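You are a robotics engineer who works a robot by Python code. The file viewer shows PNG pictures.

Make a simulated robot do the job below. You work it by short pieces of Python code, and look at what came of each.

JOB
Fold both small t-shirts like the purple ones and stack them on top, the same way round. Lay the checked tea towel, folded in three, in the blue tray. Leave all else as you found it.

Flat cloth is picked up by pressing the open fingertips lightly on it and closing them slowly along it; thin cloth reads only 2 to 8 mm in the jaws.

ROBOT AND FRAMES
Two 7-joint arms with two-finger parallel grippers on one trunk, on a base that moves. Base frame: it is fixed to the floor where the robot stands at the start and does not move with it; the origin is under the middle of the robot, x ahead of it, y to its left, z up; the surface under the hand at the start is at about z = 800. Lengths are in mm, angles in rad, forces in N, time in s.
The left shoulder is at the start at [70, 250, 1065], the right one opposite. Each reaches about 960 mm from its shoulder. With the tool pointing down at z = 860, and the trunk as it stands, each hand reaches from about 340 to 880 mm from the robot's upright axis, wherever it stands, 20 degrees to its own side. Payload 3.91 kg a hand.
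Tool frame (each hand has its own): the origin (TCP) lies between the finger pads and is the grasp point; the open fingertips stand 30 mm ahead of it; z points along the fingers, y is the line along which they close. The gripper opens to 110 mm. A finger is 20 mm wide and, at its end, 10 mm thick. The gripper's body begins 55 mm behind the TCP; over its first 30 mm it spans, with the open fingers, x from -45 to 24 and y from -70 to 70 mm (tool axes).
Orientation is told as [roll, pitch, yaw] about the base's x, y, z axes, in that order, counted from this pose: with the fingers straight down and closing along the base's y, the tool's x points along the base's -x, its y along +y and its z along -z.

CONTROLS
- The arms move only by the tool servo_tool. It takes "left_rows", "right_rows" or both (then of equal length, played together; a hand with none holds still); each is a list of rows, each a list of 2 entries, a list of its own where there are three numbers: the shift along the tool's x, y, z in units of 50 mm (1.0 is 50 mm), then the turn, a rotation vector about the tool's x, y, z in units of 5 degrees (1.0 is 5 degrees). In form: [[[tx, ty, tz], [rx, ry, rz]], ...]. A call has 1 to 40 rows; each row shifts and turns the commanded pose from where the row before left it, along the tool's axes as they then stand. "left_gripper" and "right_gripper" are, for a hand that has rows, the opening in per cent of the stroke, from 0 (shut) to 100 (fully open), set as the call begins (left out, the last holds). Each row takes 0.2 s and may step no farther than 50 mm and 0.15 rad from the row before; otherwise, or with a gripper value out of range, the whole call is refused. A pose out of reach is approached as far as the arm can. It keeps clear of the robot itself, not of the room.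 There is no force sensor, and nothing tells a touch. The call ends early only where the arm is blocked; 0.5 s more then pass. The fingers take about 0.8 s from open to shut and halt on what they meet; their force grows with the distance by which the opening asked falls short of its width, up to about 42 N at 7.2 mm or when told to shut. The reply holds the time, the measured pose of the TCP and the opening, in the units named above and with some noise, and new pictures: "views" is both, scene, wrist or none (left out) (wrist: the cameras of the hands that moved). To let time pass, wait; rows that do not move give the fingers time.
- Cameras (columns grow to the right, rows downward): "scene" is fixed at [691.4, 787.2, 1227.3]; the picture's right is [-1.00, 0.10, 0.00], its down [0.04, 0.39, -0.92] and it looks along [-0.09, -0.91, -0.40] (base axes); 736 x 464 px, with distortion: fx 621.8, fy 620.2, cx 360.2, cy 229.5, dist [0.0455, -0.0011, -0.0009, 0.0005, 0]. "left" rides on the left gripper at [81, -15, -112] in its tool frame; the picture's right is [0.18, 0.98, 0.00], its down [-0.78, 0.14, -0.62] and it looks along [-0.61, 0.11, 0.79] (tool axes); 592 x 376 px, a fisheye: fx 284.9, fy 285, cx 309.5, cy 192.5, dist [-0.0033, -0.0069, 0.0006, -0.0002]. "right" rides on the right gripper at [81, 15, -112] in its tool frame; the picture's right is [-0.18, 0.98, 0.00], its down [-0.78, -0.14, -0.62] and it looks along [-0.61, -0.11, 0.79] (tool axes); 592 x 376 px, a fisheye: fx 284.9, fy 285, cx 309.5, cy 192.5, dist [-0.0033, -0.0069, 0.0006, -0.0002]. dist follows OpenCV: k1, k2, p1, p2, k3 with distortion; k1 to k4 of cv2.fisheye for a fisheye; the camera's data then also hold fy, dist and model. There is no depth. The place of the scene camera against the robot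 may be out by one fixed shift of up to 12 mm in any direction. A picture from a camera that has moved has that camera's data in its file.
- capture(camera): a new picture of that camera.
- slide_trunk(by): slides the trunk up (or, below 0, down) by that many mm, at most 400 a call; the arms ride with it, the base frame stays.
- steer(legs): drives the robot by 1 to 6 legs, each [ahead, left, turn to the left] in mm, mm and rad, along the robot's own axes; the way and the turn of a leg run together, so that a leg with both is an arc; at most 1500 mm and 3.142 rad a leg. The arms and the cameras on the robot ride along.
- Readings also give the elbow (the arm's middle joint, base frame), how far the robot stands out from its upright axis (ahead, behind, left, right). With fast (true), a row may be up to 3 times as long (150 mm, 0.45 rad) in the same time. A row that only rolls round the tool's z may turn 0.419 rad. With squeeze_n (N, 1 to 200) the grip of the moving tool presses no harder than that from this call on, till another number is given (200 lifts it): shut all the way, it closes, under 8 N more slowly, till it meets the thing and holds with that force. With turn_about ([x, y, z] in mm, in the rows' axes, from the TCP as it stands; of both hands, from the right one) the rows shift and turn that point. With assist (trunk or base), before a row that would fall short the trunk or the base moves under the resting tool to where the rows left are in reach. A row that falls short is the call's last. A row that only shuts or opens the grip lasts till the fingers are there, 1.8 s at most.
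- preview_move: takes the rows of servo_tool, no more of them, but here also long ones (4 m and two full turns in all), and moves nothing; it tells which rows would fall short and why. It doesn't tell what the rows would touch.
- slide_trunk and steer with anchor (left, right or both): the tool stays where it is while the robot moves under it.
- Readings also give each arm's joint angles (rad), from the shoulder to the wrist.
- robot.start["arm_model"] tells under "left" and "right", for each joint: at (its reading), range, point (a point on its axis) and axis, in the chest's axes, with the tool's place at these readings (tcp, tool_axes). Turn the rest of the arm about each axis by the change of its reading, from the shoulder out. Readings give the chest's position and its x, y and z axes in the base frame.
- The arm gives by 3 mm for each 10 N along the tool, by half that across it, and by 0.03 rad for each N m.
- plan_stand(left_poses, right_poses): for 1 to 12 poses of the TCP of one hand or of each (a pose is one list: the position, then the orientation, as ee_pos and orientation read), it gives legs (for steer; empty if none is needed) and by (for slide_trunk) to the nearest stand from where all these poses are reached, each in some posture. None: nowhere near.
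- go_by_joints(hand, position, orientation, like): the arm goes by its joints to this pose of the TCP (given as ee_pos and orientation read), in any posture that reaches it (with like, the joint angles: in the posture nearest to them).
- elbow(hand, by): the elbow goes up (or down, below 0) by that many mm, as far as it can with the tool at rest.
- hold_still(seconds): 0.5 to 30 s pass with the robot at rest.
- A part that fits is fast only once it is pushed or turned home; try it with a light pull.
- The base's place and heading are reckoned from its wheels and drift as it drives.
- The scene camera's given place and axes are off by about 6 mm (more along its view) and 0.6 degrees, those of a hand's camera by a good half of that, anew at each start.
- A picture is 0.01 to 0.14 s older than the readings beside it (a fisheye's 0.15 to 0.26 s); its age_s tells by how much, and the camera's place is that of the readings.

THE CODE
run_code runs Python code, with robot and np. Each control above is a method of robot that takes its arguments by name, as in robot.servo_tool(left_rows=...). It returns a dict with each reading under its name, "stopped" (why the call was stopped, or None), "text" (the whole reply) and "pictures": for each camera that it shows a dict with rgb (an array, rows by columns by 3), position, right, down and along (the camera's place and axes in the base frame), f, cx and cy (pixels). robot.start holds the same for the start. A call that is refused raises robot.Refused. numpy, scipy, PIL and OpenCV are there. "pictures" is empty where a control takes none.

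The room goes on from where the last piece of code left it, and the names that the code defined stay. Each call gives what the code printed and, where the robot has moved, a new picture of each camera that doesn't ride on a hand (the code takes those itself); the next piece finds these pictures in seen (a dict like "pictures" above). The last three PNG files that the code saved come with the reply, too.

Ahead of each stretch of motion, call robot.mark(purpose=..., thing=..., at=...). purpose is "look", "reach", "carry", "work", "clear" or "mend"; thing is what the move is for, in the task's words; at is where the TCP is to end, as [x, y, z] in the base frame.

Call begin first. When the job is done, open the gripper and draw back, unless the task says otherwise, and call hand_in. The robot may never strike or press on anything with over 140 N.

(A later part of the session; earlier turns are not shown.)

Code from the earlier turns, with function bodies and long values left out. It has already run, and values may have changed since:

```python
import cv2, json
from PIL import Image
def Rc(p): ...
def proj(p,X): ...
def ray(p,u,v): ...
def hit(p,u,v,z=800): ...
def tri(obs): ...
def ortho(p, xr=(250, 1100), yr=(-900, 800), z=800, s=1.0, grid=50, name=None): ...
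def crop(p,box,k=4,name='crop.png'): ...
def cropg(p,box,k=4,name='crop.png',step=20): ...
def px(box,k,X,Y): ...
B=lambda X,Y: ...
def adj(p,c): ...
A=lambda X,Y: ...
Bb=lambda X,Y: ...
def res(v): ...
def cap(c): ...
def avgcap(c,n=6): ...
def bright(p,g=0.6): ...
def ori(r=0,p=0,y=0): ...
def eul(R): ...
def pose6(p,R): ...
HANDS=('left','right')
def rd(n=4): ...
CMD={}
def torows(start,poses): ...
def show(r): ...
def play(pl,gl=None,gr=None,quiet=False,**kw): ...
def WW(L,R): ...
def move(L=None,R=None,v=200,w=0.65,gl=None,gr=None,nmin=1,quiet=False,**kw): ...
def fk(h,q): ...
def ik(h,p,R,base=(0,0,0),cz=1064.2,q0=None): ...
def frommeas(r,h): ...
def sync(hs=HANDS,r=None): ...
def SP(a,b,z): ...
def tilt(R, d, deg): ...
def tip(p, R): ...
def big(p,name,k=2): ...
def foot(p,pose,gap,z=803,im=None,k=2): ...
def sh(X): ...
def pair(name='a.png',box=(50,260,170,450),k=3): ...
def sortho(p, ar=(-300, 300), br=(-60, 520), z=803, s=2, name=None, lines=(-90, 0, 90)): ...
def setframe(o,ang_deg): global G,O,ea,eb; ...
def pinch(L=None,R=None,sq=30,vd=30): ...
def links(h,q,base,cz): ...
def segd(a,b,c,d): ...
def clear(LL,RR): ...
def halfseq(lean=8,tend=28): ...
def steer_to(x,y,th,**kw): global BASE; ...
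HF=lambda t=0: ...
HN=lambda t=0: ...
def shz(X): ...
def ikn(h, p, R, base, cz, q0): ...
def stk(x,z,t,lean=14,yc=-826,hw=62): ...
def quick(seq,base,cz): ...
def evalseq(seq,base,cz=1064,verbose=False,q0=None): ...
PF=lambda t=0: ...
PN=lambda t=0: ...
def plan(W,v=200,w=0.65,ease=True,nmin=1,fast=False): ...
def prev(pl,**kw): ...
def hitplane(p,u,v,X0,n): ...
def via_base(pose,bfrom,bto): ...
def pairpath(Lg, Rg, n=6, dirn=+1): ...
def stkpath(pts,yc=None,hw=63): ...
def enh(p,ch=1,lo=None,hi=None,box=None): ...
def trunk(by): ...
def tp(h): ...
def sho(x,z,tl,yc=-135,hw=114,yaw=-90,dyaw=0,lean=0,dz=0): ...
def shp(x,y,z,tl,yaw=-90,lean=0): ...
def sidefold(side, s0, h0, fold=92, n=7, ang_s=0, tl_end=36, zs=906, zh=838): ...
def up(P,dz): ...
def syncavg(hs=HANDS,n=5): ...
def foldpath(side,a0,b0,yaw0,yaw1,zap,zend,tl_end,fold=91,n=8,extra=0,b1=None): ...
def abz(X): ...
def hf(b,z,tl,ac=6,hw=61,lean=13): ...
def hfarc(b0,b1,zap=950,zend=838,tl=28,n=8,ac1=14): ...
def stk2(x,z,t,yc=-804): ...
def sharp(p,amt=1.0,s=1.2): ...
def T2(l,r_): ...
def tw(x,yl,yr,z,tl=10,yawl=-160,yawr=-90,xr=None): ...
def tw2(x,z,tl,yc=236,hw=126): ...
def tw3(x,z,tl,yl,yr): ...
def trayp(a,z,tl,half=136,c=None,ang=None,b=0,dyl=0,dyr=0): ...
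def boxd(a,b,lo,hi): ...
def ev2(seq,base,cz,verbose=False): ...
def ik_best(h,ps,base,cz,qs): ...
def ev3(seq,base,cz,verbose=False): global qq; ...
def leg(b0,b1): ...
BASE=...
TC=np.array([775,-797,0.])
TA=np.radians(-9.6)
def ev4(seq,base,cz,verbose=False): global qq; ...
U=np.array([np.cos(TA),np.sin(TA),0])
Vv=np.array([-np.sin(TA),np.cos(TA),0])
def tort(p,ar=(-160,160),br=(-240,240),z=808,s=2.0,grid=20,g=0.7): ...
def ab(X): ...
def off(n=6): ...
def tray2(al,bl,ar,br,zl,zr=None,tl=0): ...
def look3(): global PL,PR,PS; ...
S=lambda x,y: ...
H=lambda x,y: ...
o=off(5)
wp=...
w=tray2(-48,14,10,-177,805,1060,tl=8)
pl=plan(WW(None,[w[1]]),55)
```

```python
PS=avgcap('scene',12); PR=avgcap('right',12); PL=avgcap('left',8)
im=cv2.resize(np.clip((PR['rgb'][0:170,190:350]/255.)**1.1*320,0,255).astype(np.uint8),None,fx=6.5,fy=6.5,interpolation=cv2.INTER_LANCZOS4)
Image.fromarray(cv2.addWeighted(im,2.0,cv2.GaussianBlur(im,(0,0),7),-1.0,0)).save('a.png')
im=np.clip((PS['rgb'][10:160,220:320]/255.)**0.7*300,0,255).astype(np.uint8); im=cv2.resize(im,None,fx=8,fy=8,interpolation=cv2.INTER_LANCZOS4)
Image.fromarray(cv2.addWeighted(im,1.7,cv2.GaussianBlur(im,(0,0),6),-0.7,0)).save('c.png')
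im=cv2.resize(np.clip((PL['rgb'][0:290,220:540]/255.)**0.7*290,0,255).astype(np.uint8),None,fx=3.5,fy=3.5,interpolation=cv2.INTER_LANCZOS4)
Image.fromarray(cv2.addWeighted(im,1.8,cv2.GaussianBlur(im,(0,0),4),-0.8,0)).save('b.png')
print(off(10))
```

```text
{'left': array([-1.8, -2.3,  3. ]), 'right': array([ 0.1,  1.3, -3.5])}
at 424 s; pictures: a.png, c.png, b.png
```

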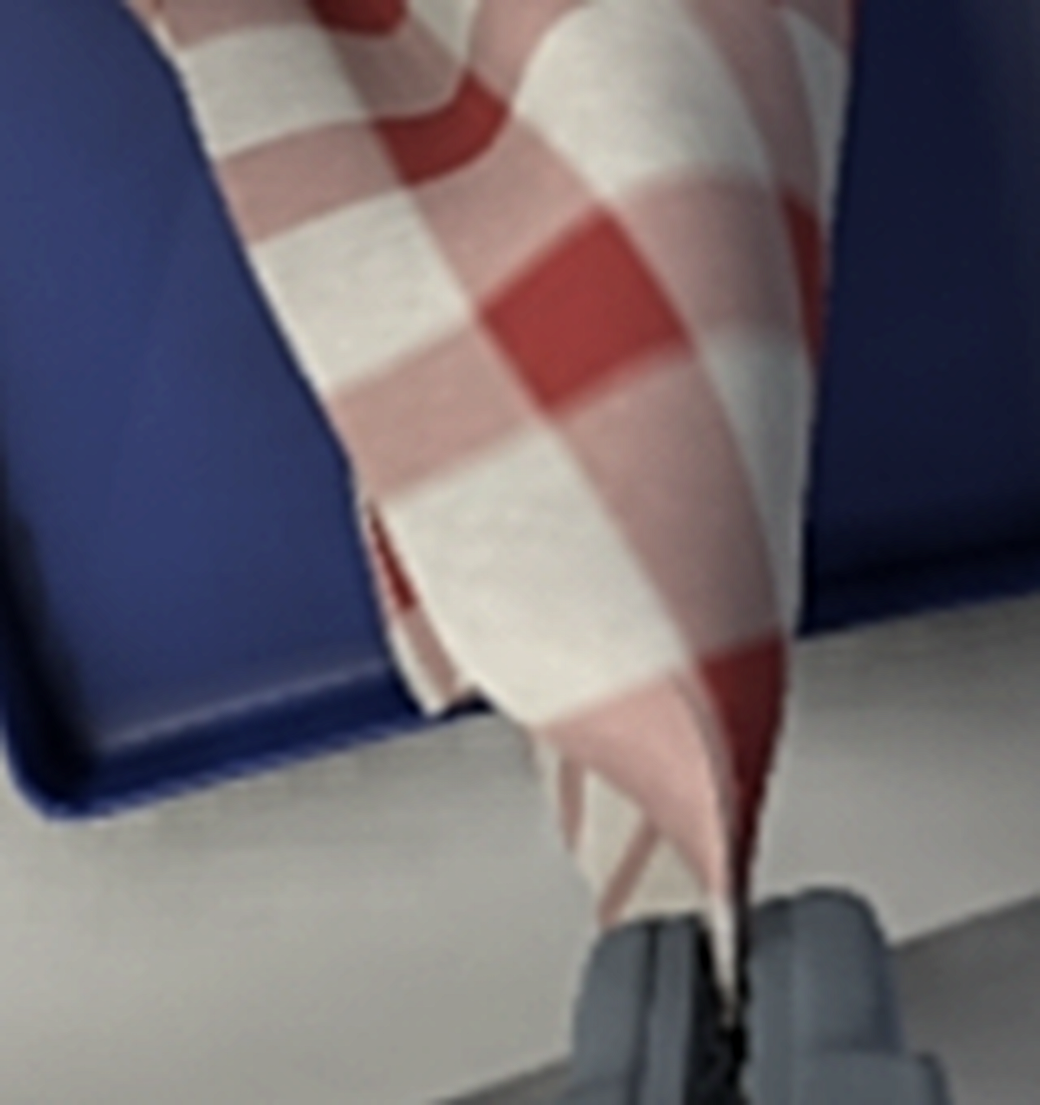

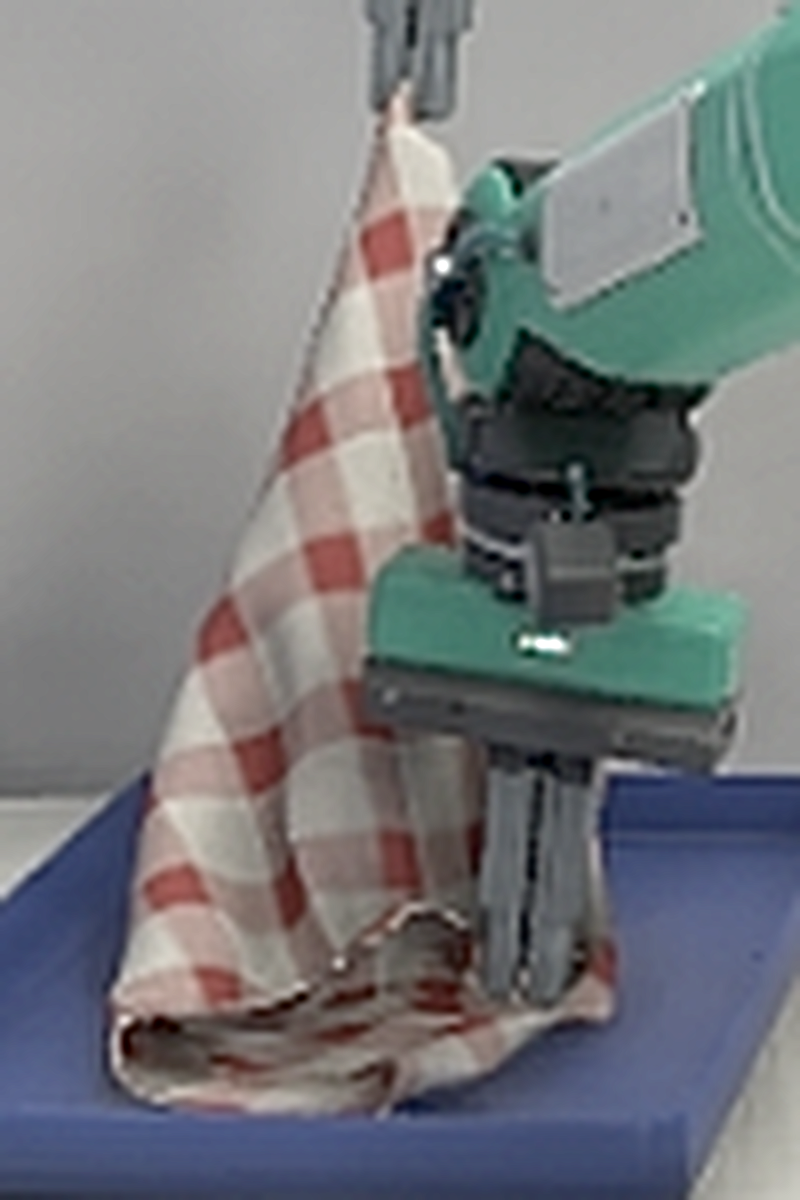

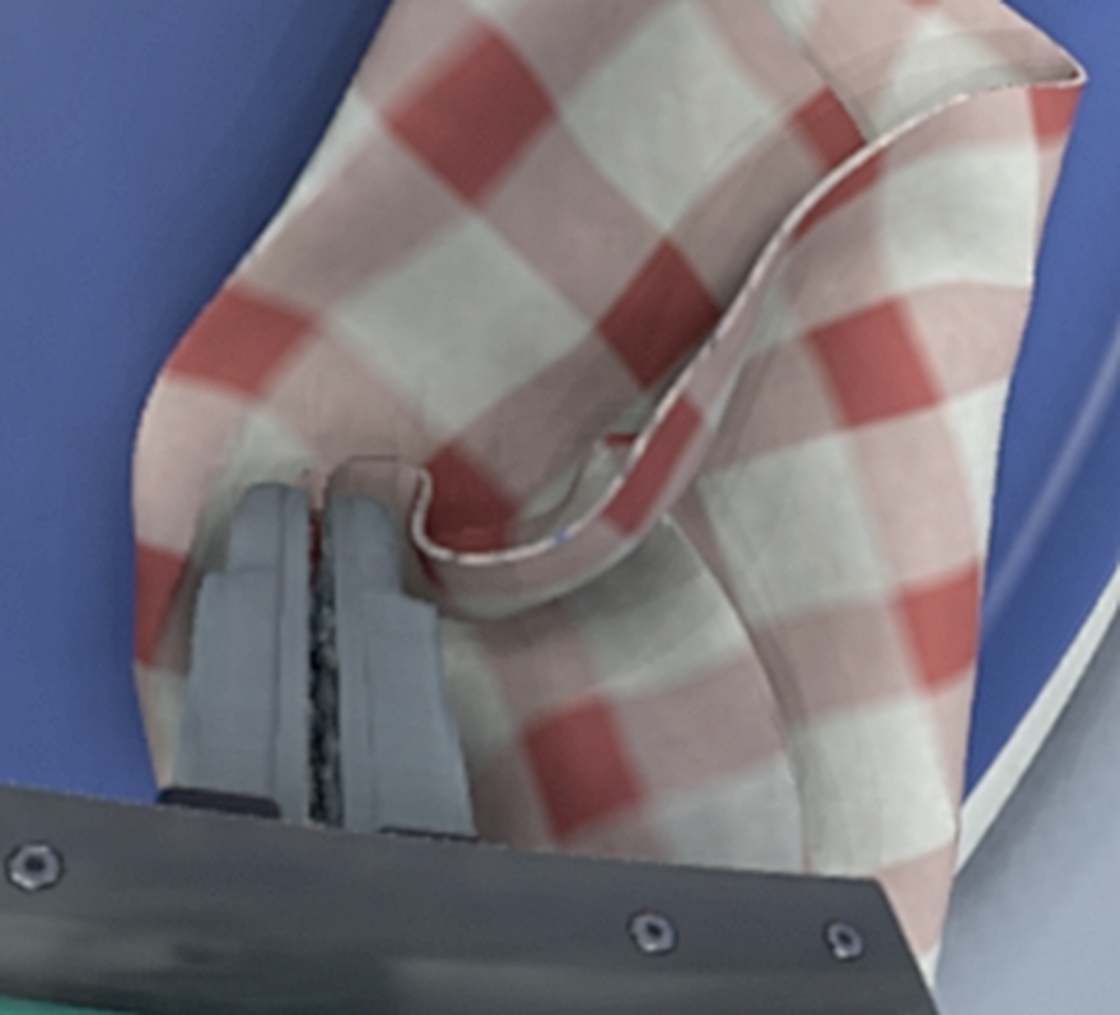

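```python
w=tray2(-48,14,10.5,-178,805,1064,tl=8)
robot.mark(purpose='mend',thing='checked tea towel',at=w[1][0].round().tolist())
r=move(R=[w[1]],v=10,nmin=4,squeeze_n=5); print(off(6))
PR=avgcap('right',8); PS=avgcap('scene',6)
im=cv2.resize(np.clip((PR['rgb'][0:170,190:350]/255.)**1.1*320,0,255).astype(np.uint8),None,fx=6,fy=6,interpolation=cv2.INTER_LANCZOS4)
Image.fromarray(cv2.addWeighted(im,2.0,cv2.GaussianBlur(im,(0,0),7),-1.0,0)).save('a.png')
im=np.clip((PS['rgb'][10:160,220:320]/255.)**0.7*300,0,255).astype(np.uint8); im=cv2.resize(im,None,fx=7,fy=7,interpolation=cv2.INTER_LANCZOS4)
Image.fromarray(cv2.addWeighted(im,1.7,cv2.GaussianBlur(im,(0,0),6),-0.7,0)).save('c.png')
```

```text
left [ 725.1 -777.   837.5] [  8.1  -0.2 -99.6] gap 2.1 cmd [ 725.9 -774.5  834.7] q [1.318, -0.241, -1.751, 0.562, 1.403, -1.225, -0.466]
right [ 752.1 -972.1 1094.1] [  7.8   0.3 -99.9] gap 0.1 cmd [ 751.6 -973.6 1093.7] q [1.614, 0.405, -1.47, 0.752, -1.644, 1.539, -1.457]
t 425.3 stopped None base [98.4, -394.5, -0.403] chest [101.9, -396.5, 1227.4]
{'left': array([-1.5, -2.5,  2.5]), 'right': array([ 0.4,  0.4, -0. ])}
at 425 s; pictures: scene, a.png, c.png
```

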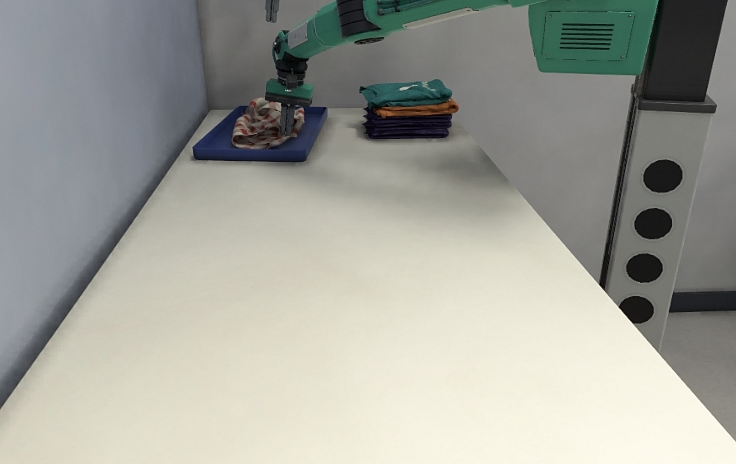

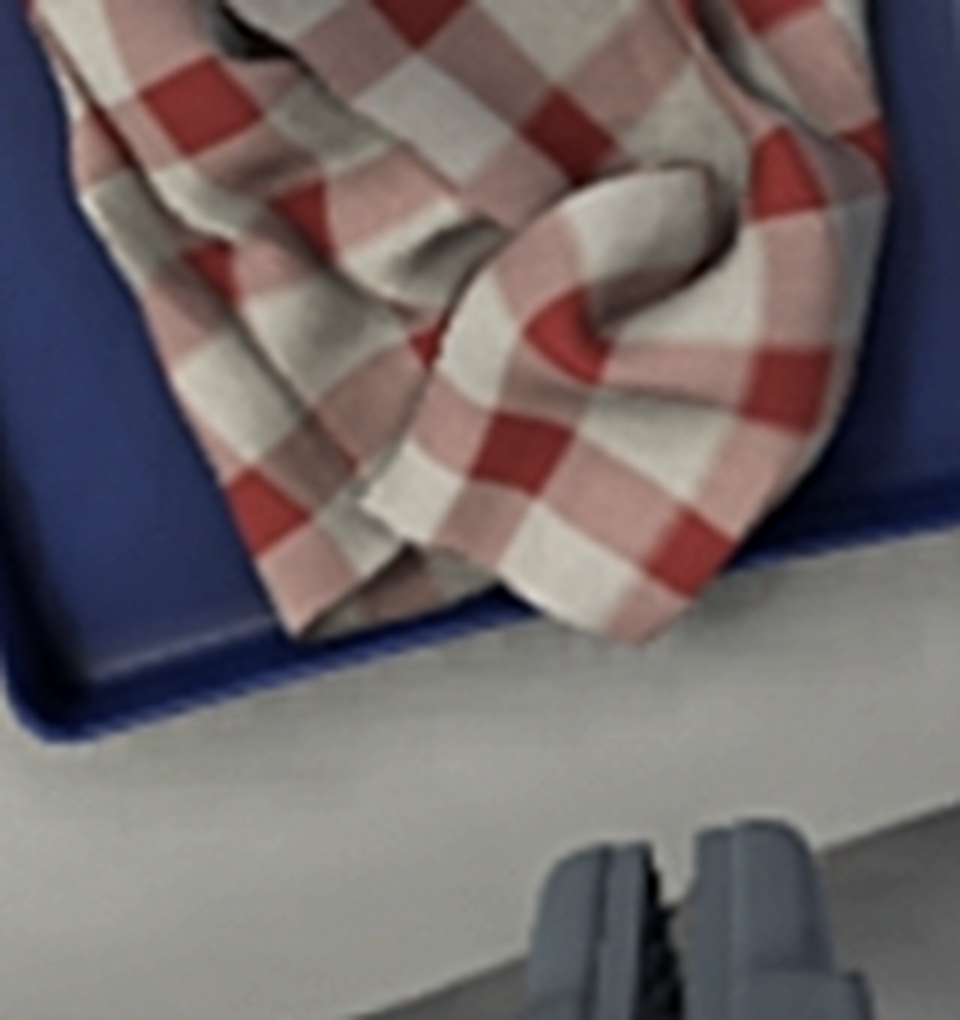

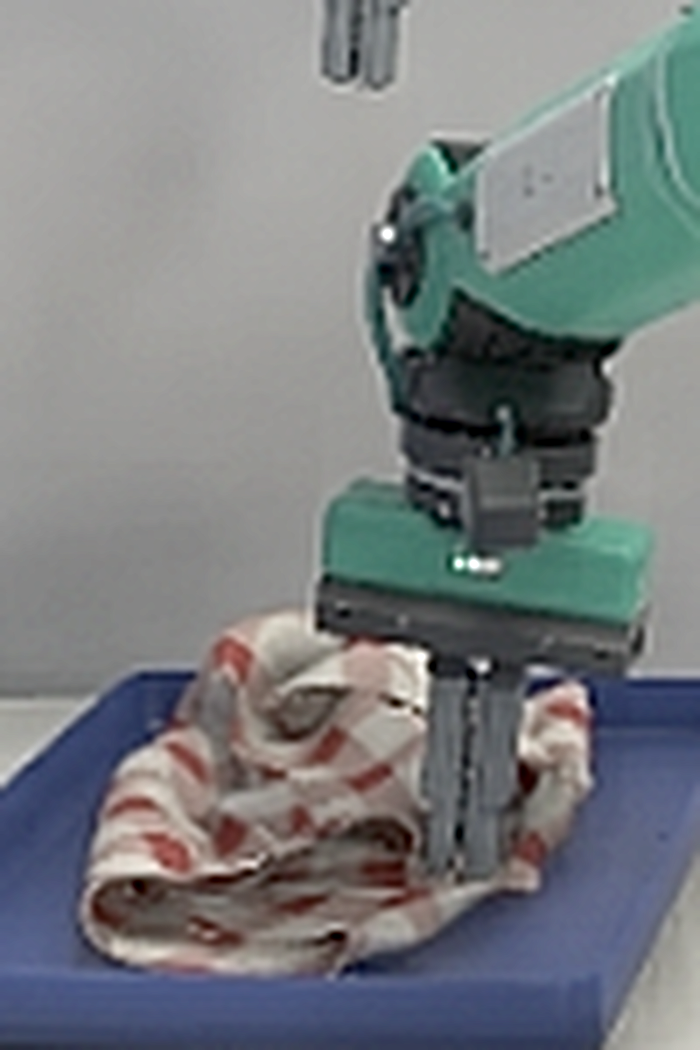

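```python
PR1=avgcap('right',8)
for z in (810,830,850): print(ab(hit(PR1,251.7,81.7,z)))
w=tray2(-48,14,-20,-185,805,935,tl=0)
robot.mark(purpose='mend',thing='checked tea towel',at=w[1][0].round().tolist())
pl=plan(WW(None,[w[1]]),140)
if prev(pl):
    r=play(pl,gr=40,squeeze_n=35)
    PR=avgcap('right',8); PS=avgcap('scene',8)
    im=cv2.resize(np.clip((PR['rgb'][0:230,170:430]/255.)**0.9*310,0,255).astype(np.uint8),None,fx=4.5,fy=4.5,interpolation=cv2.INTER_LANCZOS4)
    Image.fromarray(cv2.addWeighted(im,1.8,cv2.GaussianBlur(im,(0,0),5),-0.8,0)).save('a.png')
    Image.fromarray(np.hstack([tort(PR1,ar=(-130,130),br=(-230,-30),z=835,s=3),tort(PR,ar=(-130,130),br=(-230,-30),z=835,s=3)])).save('b.png')
```

```text
[ -39.1 -182.3  810. ]
[ -36.8 -177.8  830. ]
[ -34.5 -173.4  850. ]
6 rows: every row is in reach
left [ 725.  -776.8  837.5] [  8.1  -0.2 -99.6] gap 2.1 cmd [ 725.9 -774.5  834.7] q [1.318, -0.241, -1.751, 0.562, 1.403, -1.225, -0.468]
right [ 725.3 -978.6  962.8] [  0.1   0.1 -99.7] gap 39.9 cmd [ 724.4 -976.1  965. ] q [1.456, 0.398, -1.513, 0.71, -1.649, 1.494, -1.492]
t 427.0 stopped None base [98.4, -394.5, -0.403] chest [101.7, -396.6, 1227.4]
at 427 s; pictures: scene, a.png, b.png
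```

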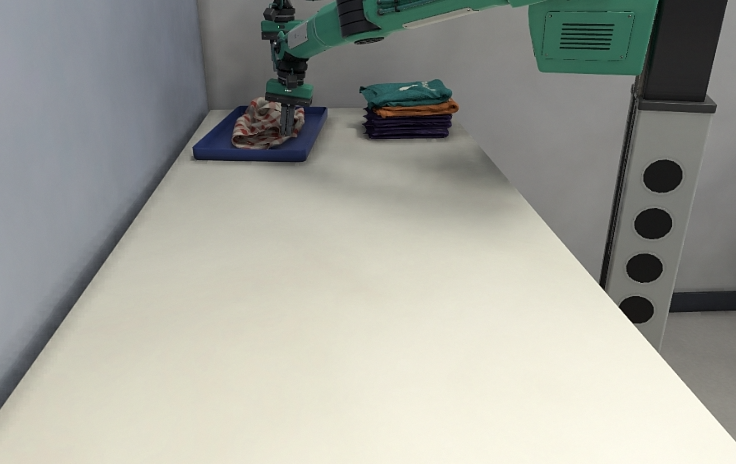

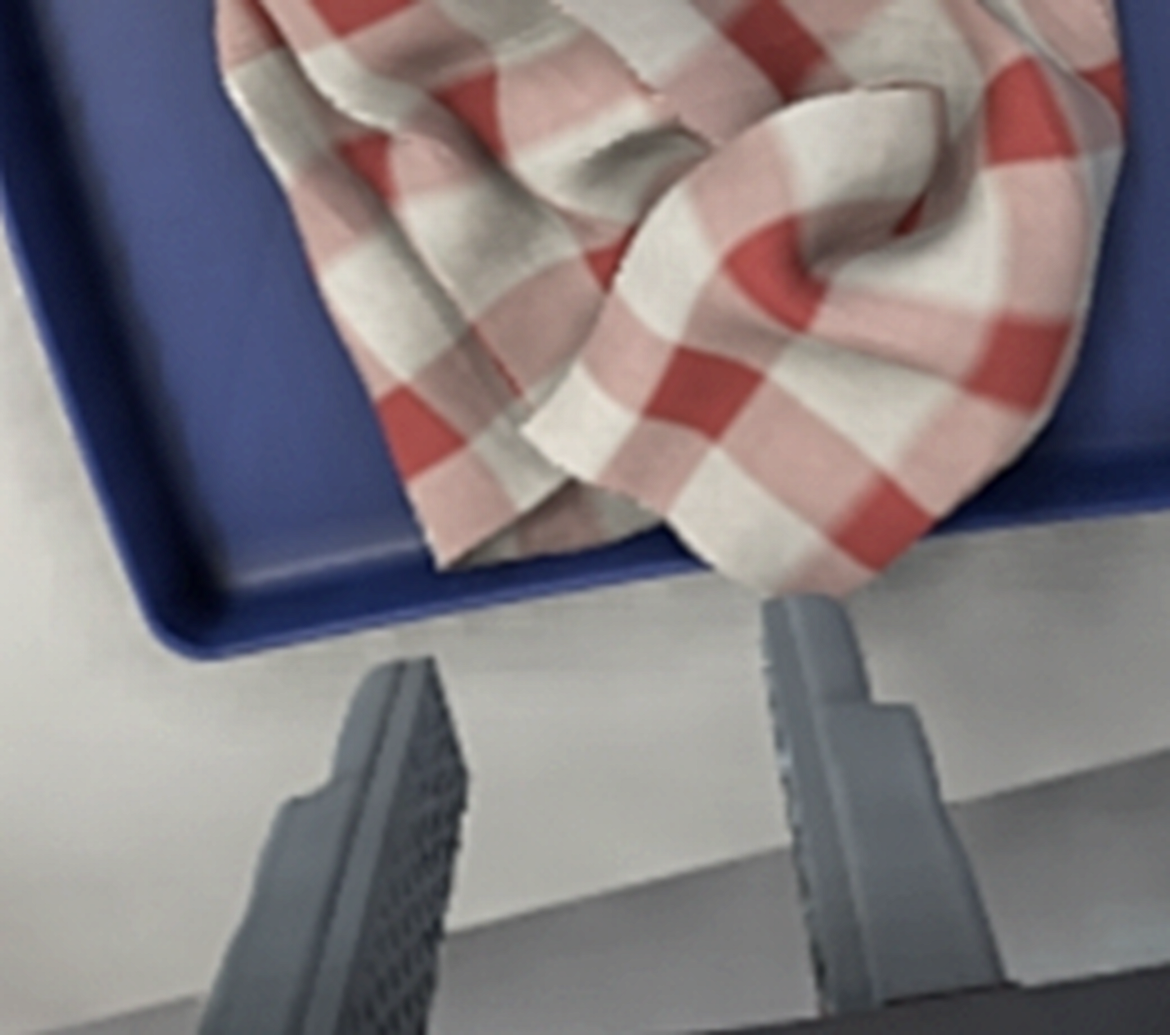

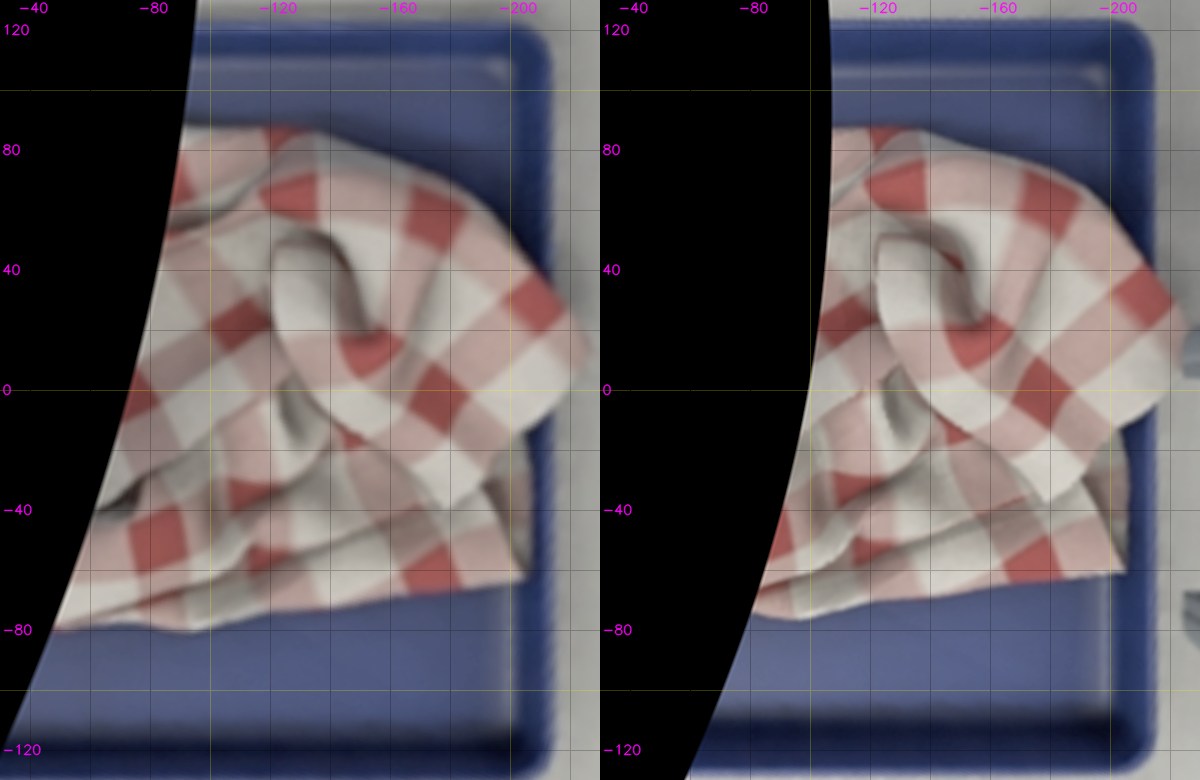

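```python
PR2=PR
def tpose(a,b,z,dy=0,tl=0,td=None):
    R=ori(0,0,np.degrees(TA)-90+dy)
    if tl: R=tilt(R,U if td is None else td,tl)
    return tip(TC+a*U+b*Vv+[0,0,z],R)
wr=tpose(-14,-178,888,dy=-36)
robot.mark(purpose='mend',thing='checked tea towel',at=wr[0].round().tolist())
pl=plan(WW(None,[wr]),100)
if prev(pl):
    r=play(pl,gr=46)
    PR=avgcap('right',8); PS=avgcap('scene',8)
    im=cv2.resize(np.clip((PR['rgb'][0:230,170:430]/255.)**0.9*310,0,255).astype(np.uint8),None,fx=4.5,fy=4.5,interpolation=cv2.INTER_LANCZOS4)
    Image.fromarray(cv2.addWeighted(im,1.8,cv2.GaussianBlur(im,(0,0),5),-0.8,0)).save('a.png')
    Image.fromarray(np.hstack([tort(PR2,ar=(-100,100),br=(-240,-90),z=835,s=4),tort(PR,ar=(-100,100),br=(-240,-90),z=835,s=4)])).save('b.png')
```

```text
6 rows: every row is in reach
left [ 725.  -776.7  837.5] [  8.1  -0.2 -99.6] gap 2.1 cmd [ 725.9 -774.5  834.7] q [1.318, -0.241, -1.751, 0.56, 1.403, -1.227, -0.468]
right [ 732.8 -970.2  917.4] [  -0.2    0.  -135.8] gap 46.1 cmd [ 731.5 -970.2  918. ] q [1.396, 0.344, -1.513, 0.623, -1.665, 1.435, -0.894]
t 428.5 stopped None base [98.4, -394.5, -0.403] chest [101.9, -396.3, 1227.4]
at 428 s; pictures: scene, a.png, b.png
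```

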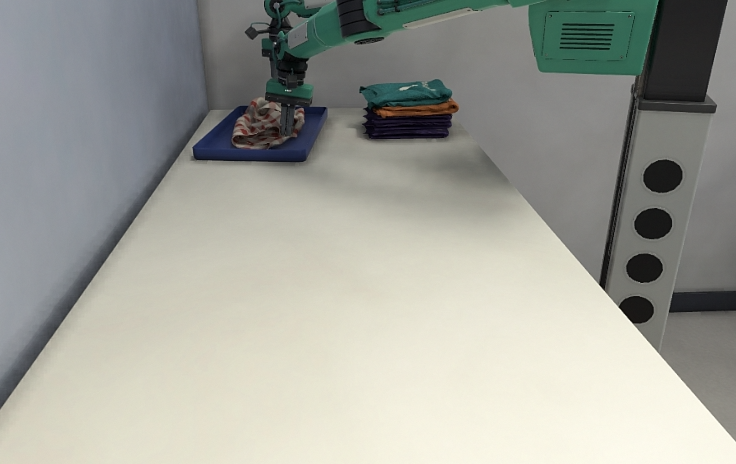

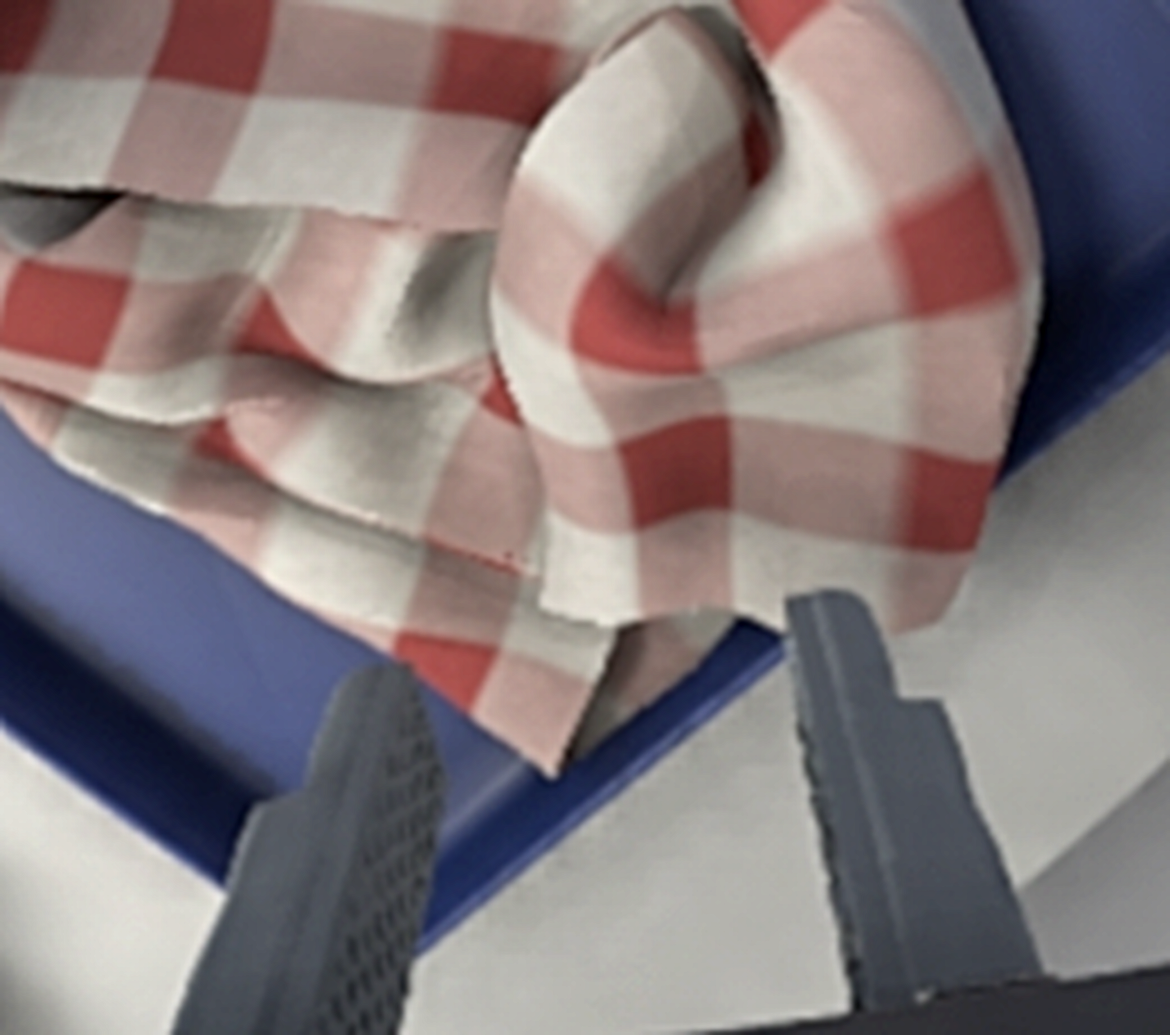

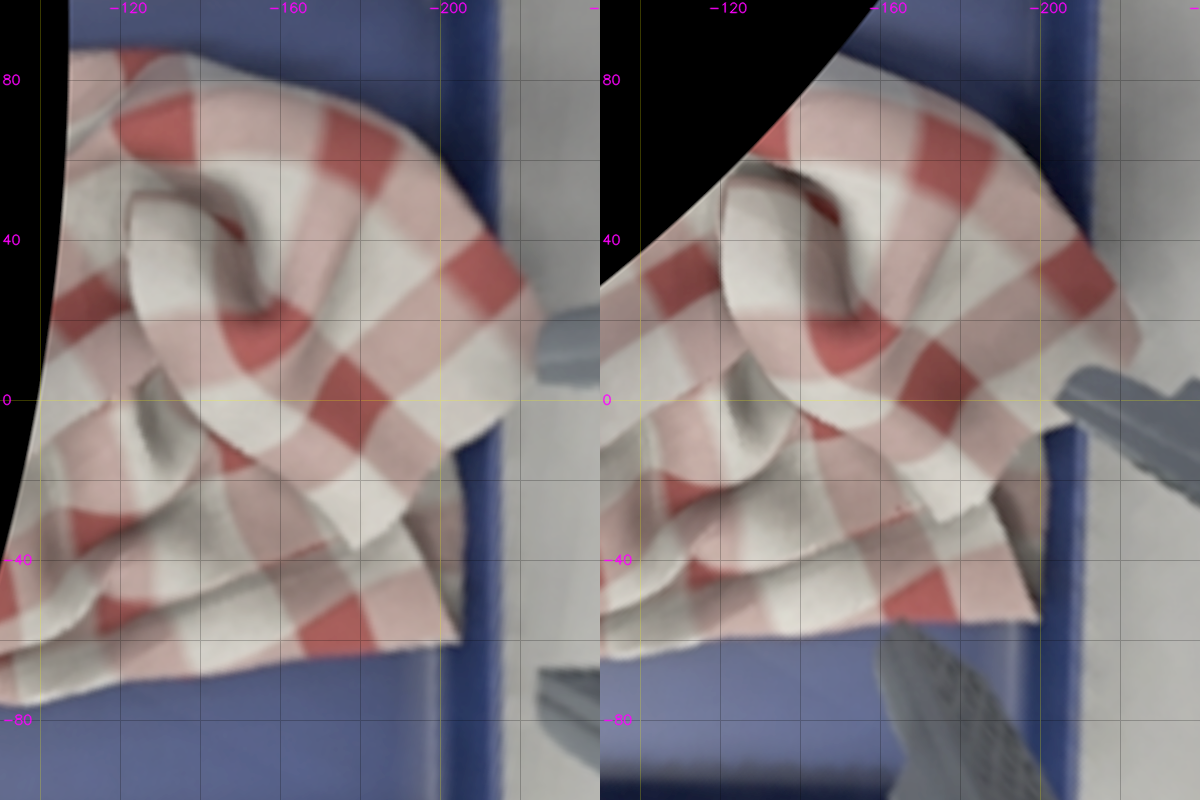

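```python
Z=lambda p,x,y:(p,170+(x+0.5)/4.5-0.5,(y+0.5)/4.5-0.5); Z1=lambda x,y:(PR1,190+(x+0.5)/6-0.5,(y+0.5)/6-0.5)
F={'corner':((522,428),(540,604),(362,503)),
 'sq1 e-in':((680,345),(622,443),(497,413)),'sq1 e-out':((643,415),(637,527),(470,478)),'sq1 m-out':((718,440),(732,510),(537,494)),'sq1 m-in':((768,375),(730,415),(570,428)),
 'edge y1 out':((580,358),(547,510),(412,435)),'edge y1 in':((612,295),(527,428),(437,375)),
 'sq2 e-out':((722,268),(572,345),(527,335)),'sq2 m-out':((805,332),(700,372),(598,382)),
 'side s11 e':((598,485),(640,622),(432,545)),'side s11 m':((668,515),(732,608),(497,567)),
 'sq10 e-out':((828,535),(897,545),(645,562)),'sq10 e-in':((885,475),(908,450),(688,508)),
 'crease1 corner':((441,570),(557,776),(300,638)),'inner red c':((466,443),(497,645),(306,517))}
for k,(p2,p3,p1) in F.items():
    X,e=tri([Z(PR2,*p2),Z(PR,*p3),Z1(*p1)]); print(k.ljust(15),ab(X),np.round(e,1))
```

```text
corner          [ -41.5 -184.2  808.1] [2.1 2.2 0.9]
sq1 e-in        [  -4.8 -170.   816.7] [1.9 1.2 1.5]
sq1 e-out       [ -14.8 -183.7  816. ] [2.1 1.7 1.2]
sq1 m-out       [-2.000e-01 -1.915e+02  8.184e+02] [1.8 0.8 1.9]
sq1 m-in        [  11.6 -178.2  819. ] [2.5 1.2 3.1]
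edge y1 out     [ -26.  -171.4  808.1] [1.7 1.5 1. ]
edge y1 in      [ -16.7 -158.5  807.8] [2.  2.2 1.2]
sq2 e-out       [   5.9 -150.4  834.8] [2.6 2.7 1.5]
sq2 m-out       [  18.4 -163.3  845.9] [2.  1.1 2. ]
side s11 e      [ -26.8 -196.3  819.8] [2.3 1.7 1.2]
side s11 m      [ -13.4 -206.   819.3] [2.2 1.3 1.5]
sq10 e-out      [  19.4 -207.8  839.2] [1.7 1.  1.7]
sq10 e-in       [  31.6 -197.1  838.5] [1.5 1.  1.6]
crease1 corner  [ -64.4 -210.4  816.6] [2.2 2.6 0.4]
inner red c     [ -54.9 -184.8  806.5] [3.  2.5 1.4]
at 428 s; pictures: none, as the robot has not moved
```

```python
wl=[tpose(-48,20,835,tl=7),tpose(-52,100,850,tl=4),tpose(-55,188,848,tl=0)]
wr=[tpose(-14,-176,892,dy=-30),tpose(-18,-168,895,dy=-14),tpose(-22,-160,890,dy=0)]
robot.mark(purpose='mend',thing='checked tea towel',at=wl[-1][0].round().tolist())
pl=plan(WW(wl,wr),[70,110,80])
def lookR():
    global PR,PS,PL
    PR=avgcap('right',8); PS=avgcap('scene',8); PL=avgcap('left',3)
    im=cv2.resize(np.clip((PR['rgb'][0:230,150:450]/255.)**0.9*310,0,255).astype(np.uint8),None,fx=4,fy=4,interpolation=cv2.INTER_LANCZOS4)
    Image.fromarray(cv2.addWeighted(im,1.8,cv2.GaussianBlur(im,(0,0),5),-0.8,0)).save('a.png')
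    Image.fromarray(np.hstack([tort(PL,ar=(-140,140),br=(0,230),z=812,s=2.8),tort(PR,ar=(-140,140),br=(-230,-50),z=812,s=2.8)])).save('b.png')
    Image.fromarray(cv2.resize(np.clip((PS['rgb'][60:170,185:335]/255.)**0.75*290,0,255).astype(np.uint8),None,fx=7,fy=7,interpolation=cv2.INTER_CUBIC)).save('c.png')
if prev(pl):
    r=play(pl); lookR()
```

```text
13 rows: every row is in reach
left [ 747.5 -603.   876.6] [  0.1  -0.1 -99.7] gap 2.1 cmd [ 752.1 -602.5  878. ] q [1.403, 0.286, -1.724, 1.223, 1.482, -1.323, -0.377]
right [ 727.3 -949.6  918.7] [ -0.3   0.1 -99.5] gap 46.1 cmd [ 726.6 -951.1  920. ] q [1.398, 0.386, -1.529, 0.756, -1.665, 1.438, -1.431]
t 432.1 stopped None base [98.4, -394.5, -0.403] chest [102.7, -396.4, 1227.5]
at 432 s; pictures: scene, a.png, b.png, c.png
```

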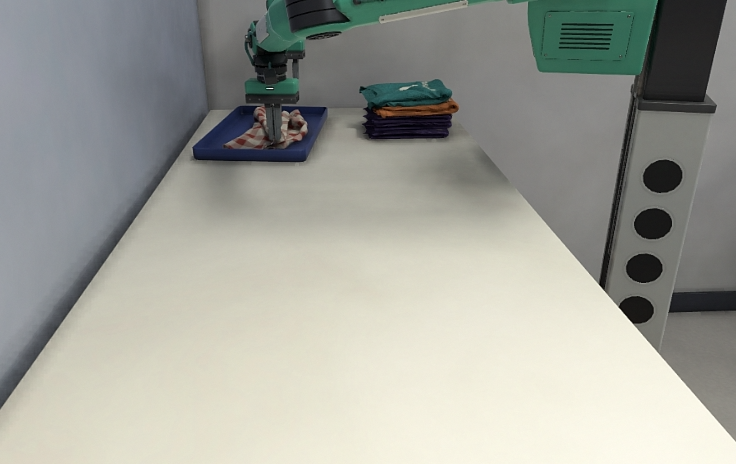

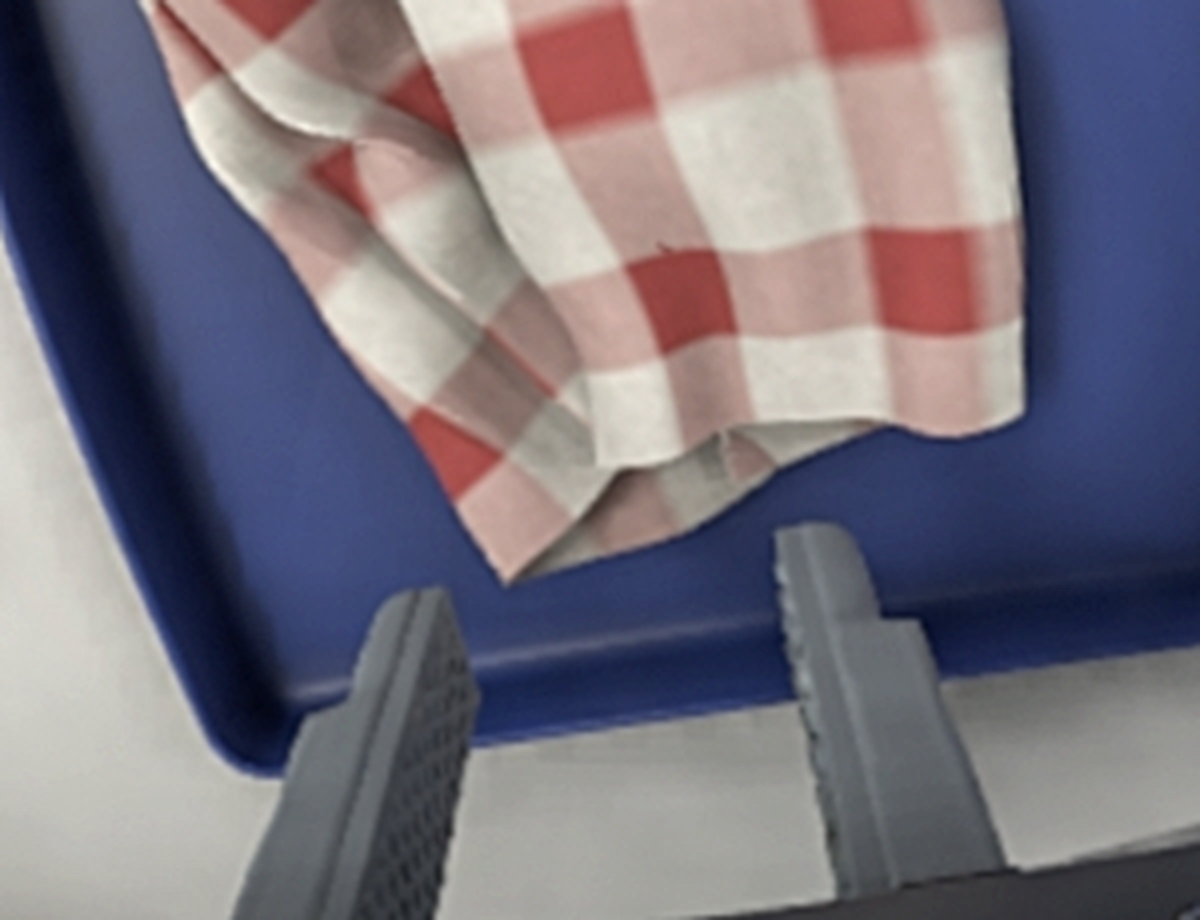

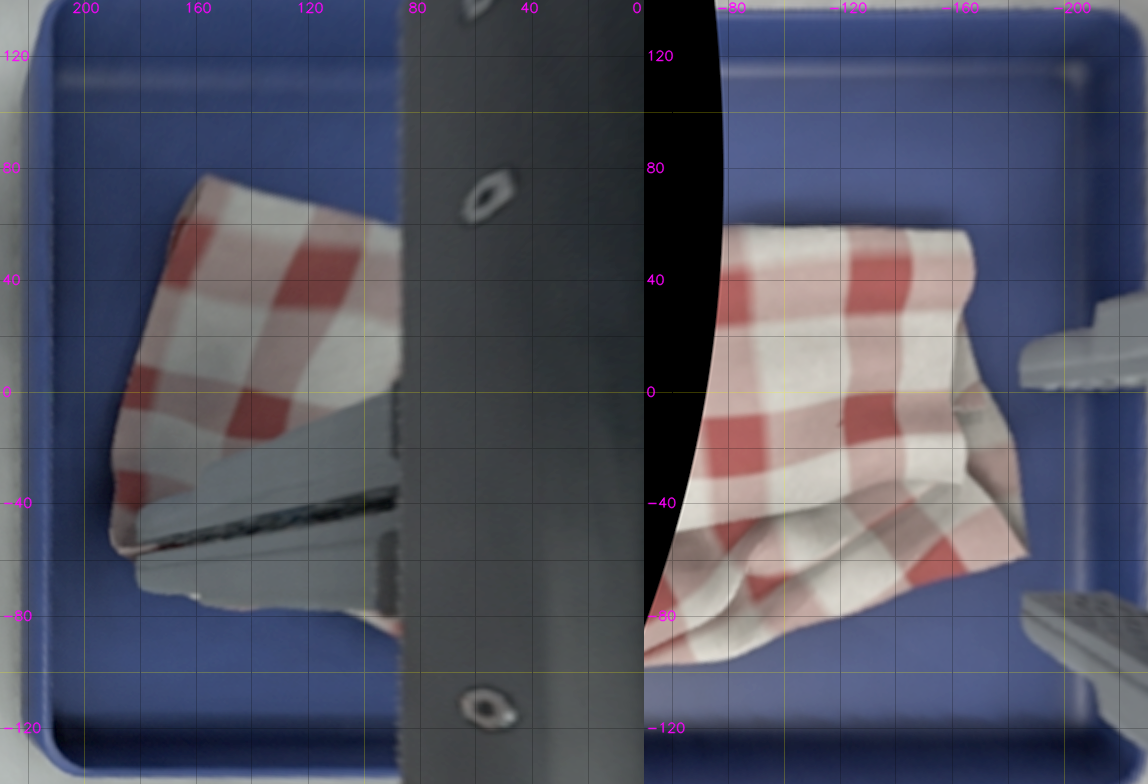

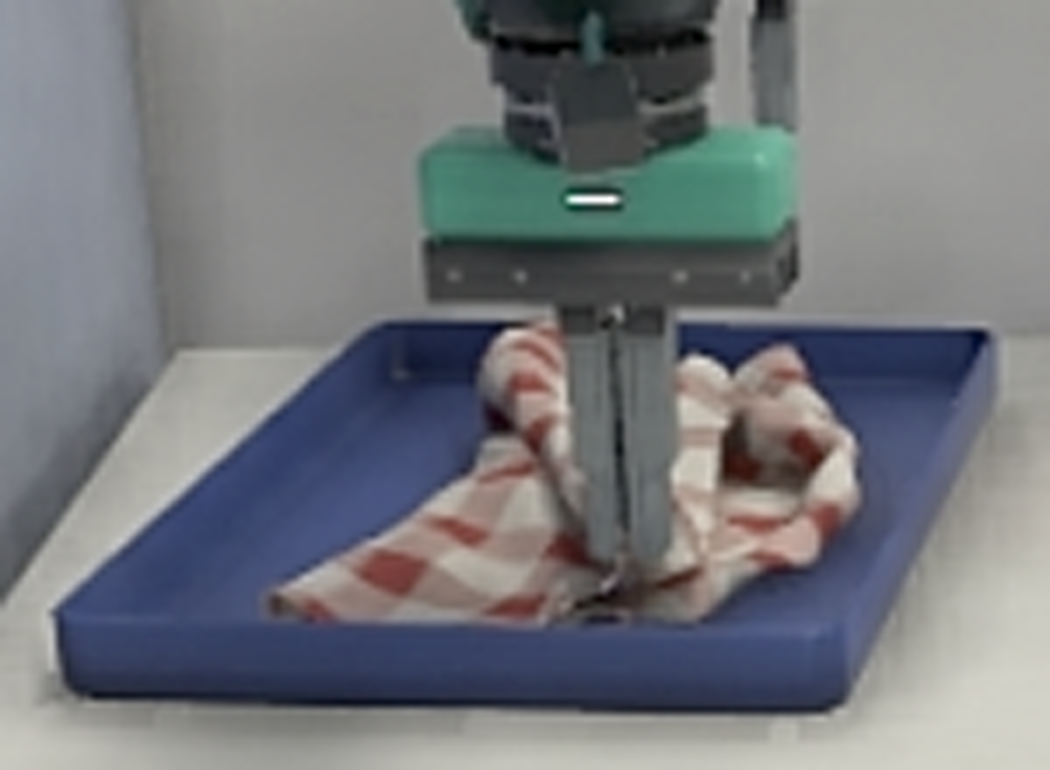

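```python
PR=avgcap('right',16)
im=cv2.resize(np.clip((PR['rgb'][40:150,270:380]/255.)**1.0*320,0,255).astype(np.uint8),None,fx=10,fy=10,interpolation=cv2.INTER_LANCZOS4)
Image.fromarray(cv2.addWeighted(im,2.0,cv2.GaussianBlur(im,(0,0),10),-1.0,0)).save('a.png')
```

```text
at 432 s; pictures: a.png
```

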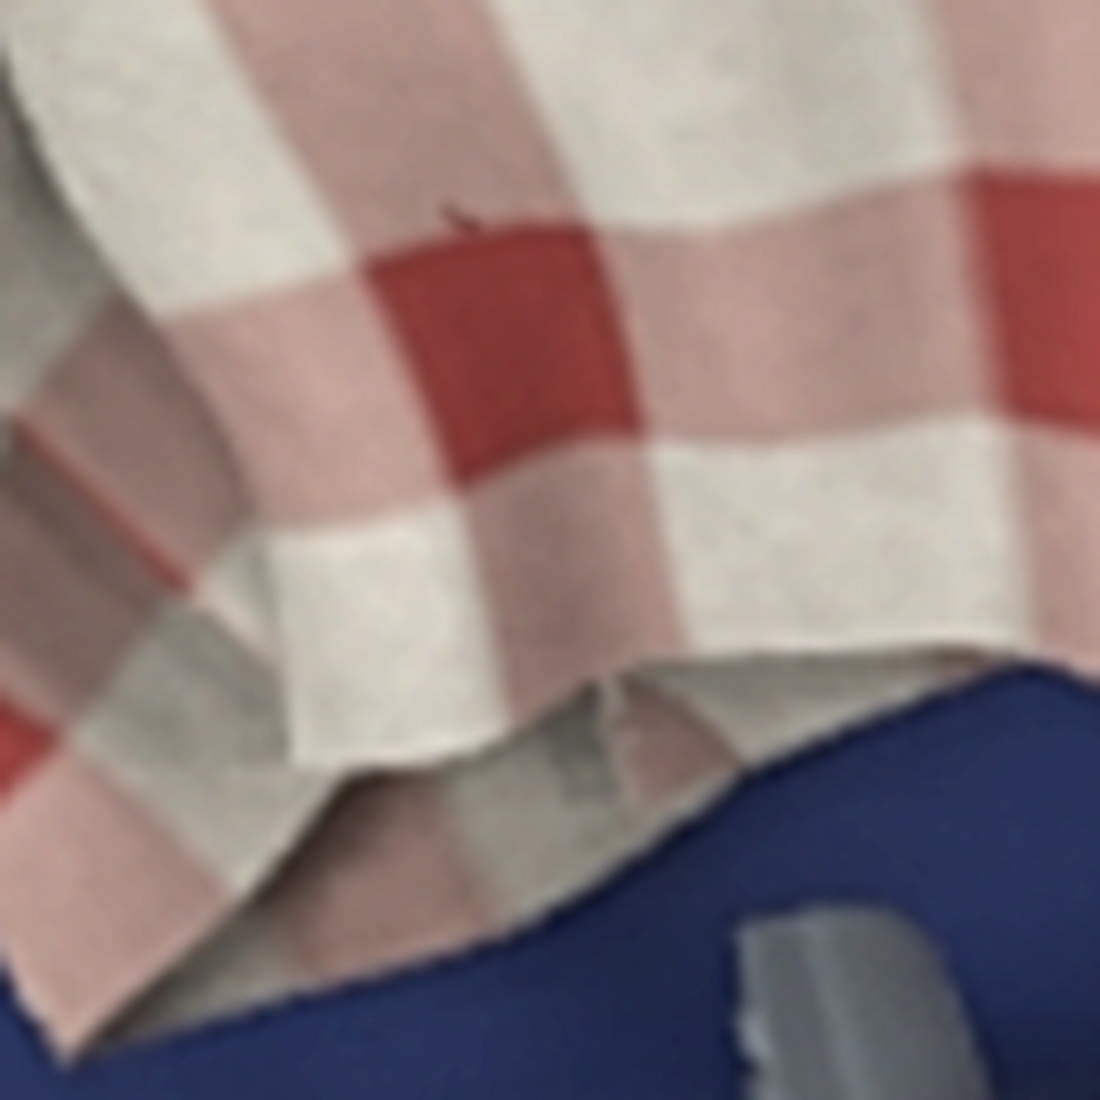

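```python
o=off(5); print(o)
for h in HANDS: CMD[h]=(CMD[h][0]+o[h],CMD[h][1])
robot.mark(purpose='mend',thing='checked tea towel',at=tpose(-50,-154,800.5)[0].round().tolist())
pl=plan(WW(None,[tpose(-48,-155,840),tpose(-50,-154,818),tpose(-50,-154,800.5)]),[90,60,30])
if prev(pl):
    r=play(pl,gr=0,quiet=True); print(off(3))
    PR=avgcap('right',5); a0=PR['rgb'][0:230,150:450]
    wl=tpose(-45,228,852)
    pl=plan(WW([wl],None),45)
    if prev(pl):
        r=play(pl); print(off(5)); lookR()
        Image.fromarray(cv2.resize(np.clip((np.hstack([a0,PR['rgb'][0:230,150:450]])/255.)**0.9*310,0,255).astype(np.uint8),None,fx=2.4,fy=2.4,interpolation=cv2.INTER_CUBIC)).save('b.png')
```

```text
{'left': array([-3.4,  1.2, -1.9]), 'right': array([ 0.3,  1.3, -1. ])}
9 rows: every row is in reach
{'left': array([-0.5,  0.9,  0.4]), 'right': array([-0.7, -1.1,  6.3])}
6 rows: every row is in reach
left [ 769.1 -567.3  883.5] [  0.   -0.2 -99.6] gap 2.1 cmd [ 768.7 -564.7  882. ] q [1.407, 0.368, -1.709, 1.255, 1.482, -1.332, -0.429]
right [ 700.9 -942.1  836.4] [ -0.2   0.2 -99.6] gap 0.2 cmd [ 700.  -940.5  830.5] q [1.285, 0.417, -1.55, 0.81, -1.695, 1.319, -1.4]
t 435.7 stopped None base [98.5, -394.5, -0.403] chest [102.8, -393.2, 1227.6]
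{'left': array([1.4, 0.3, 2.6]), 'right': array([ 1. , -1.3,  6. ])}
at 436 s; pictures: scene, a.png, c.png, b.png
```

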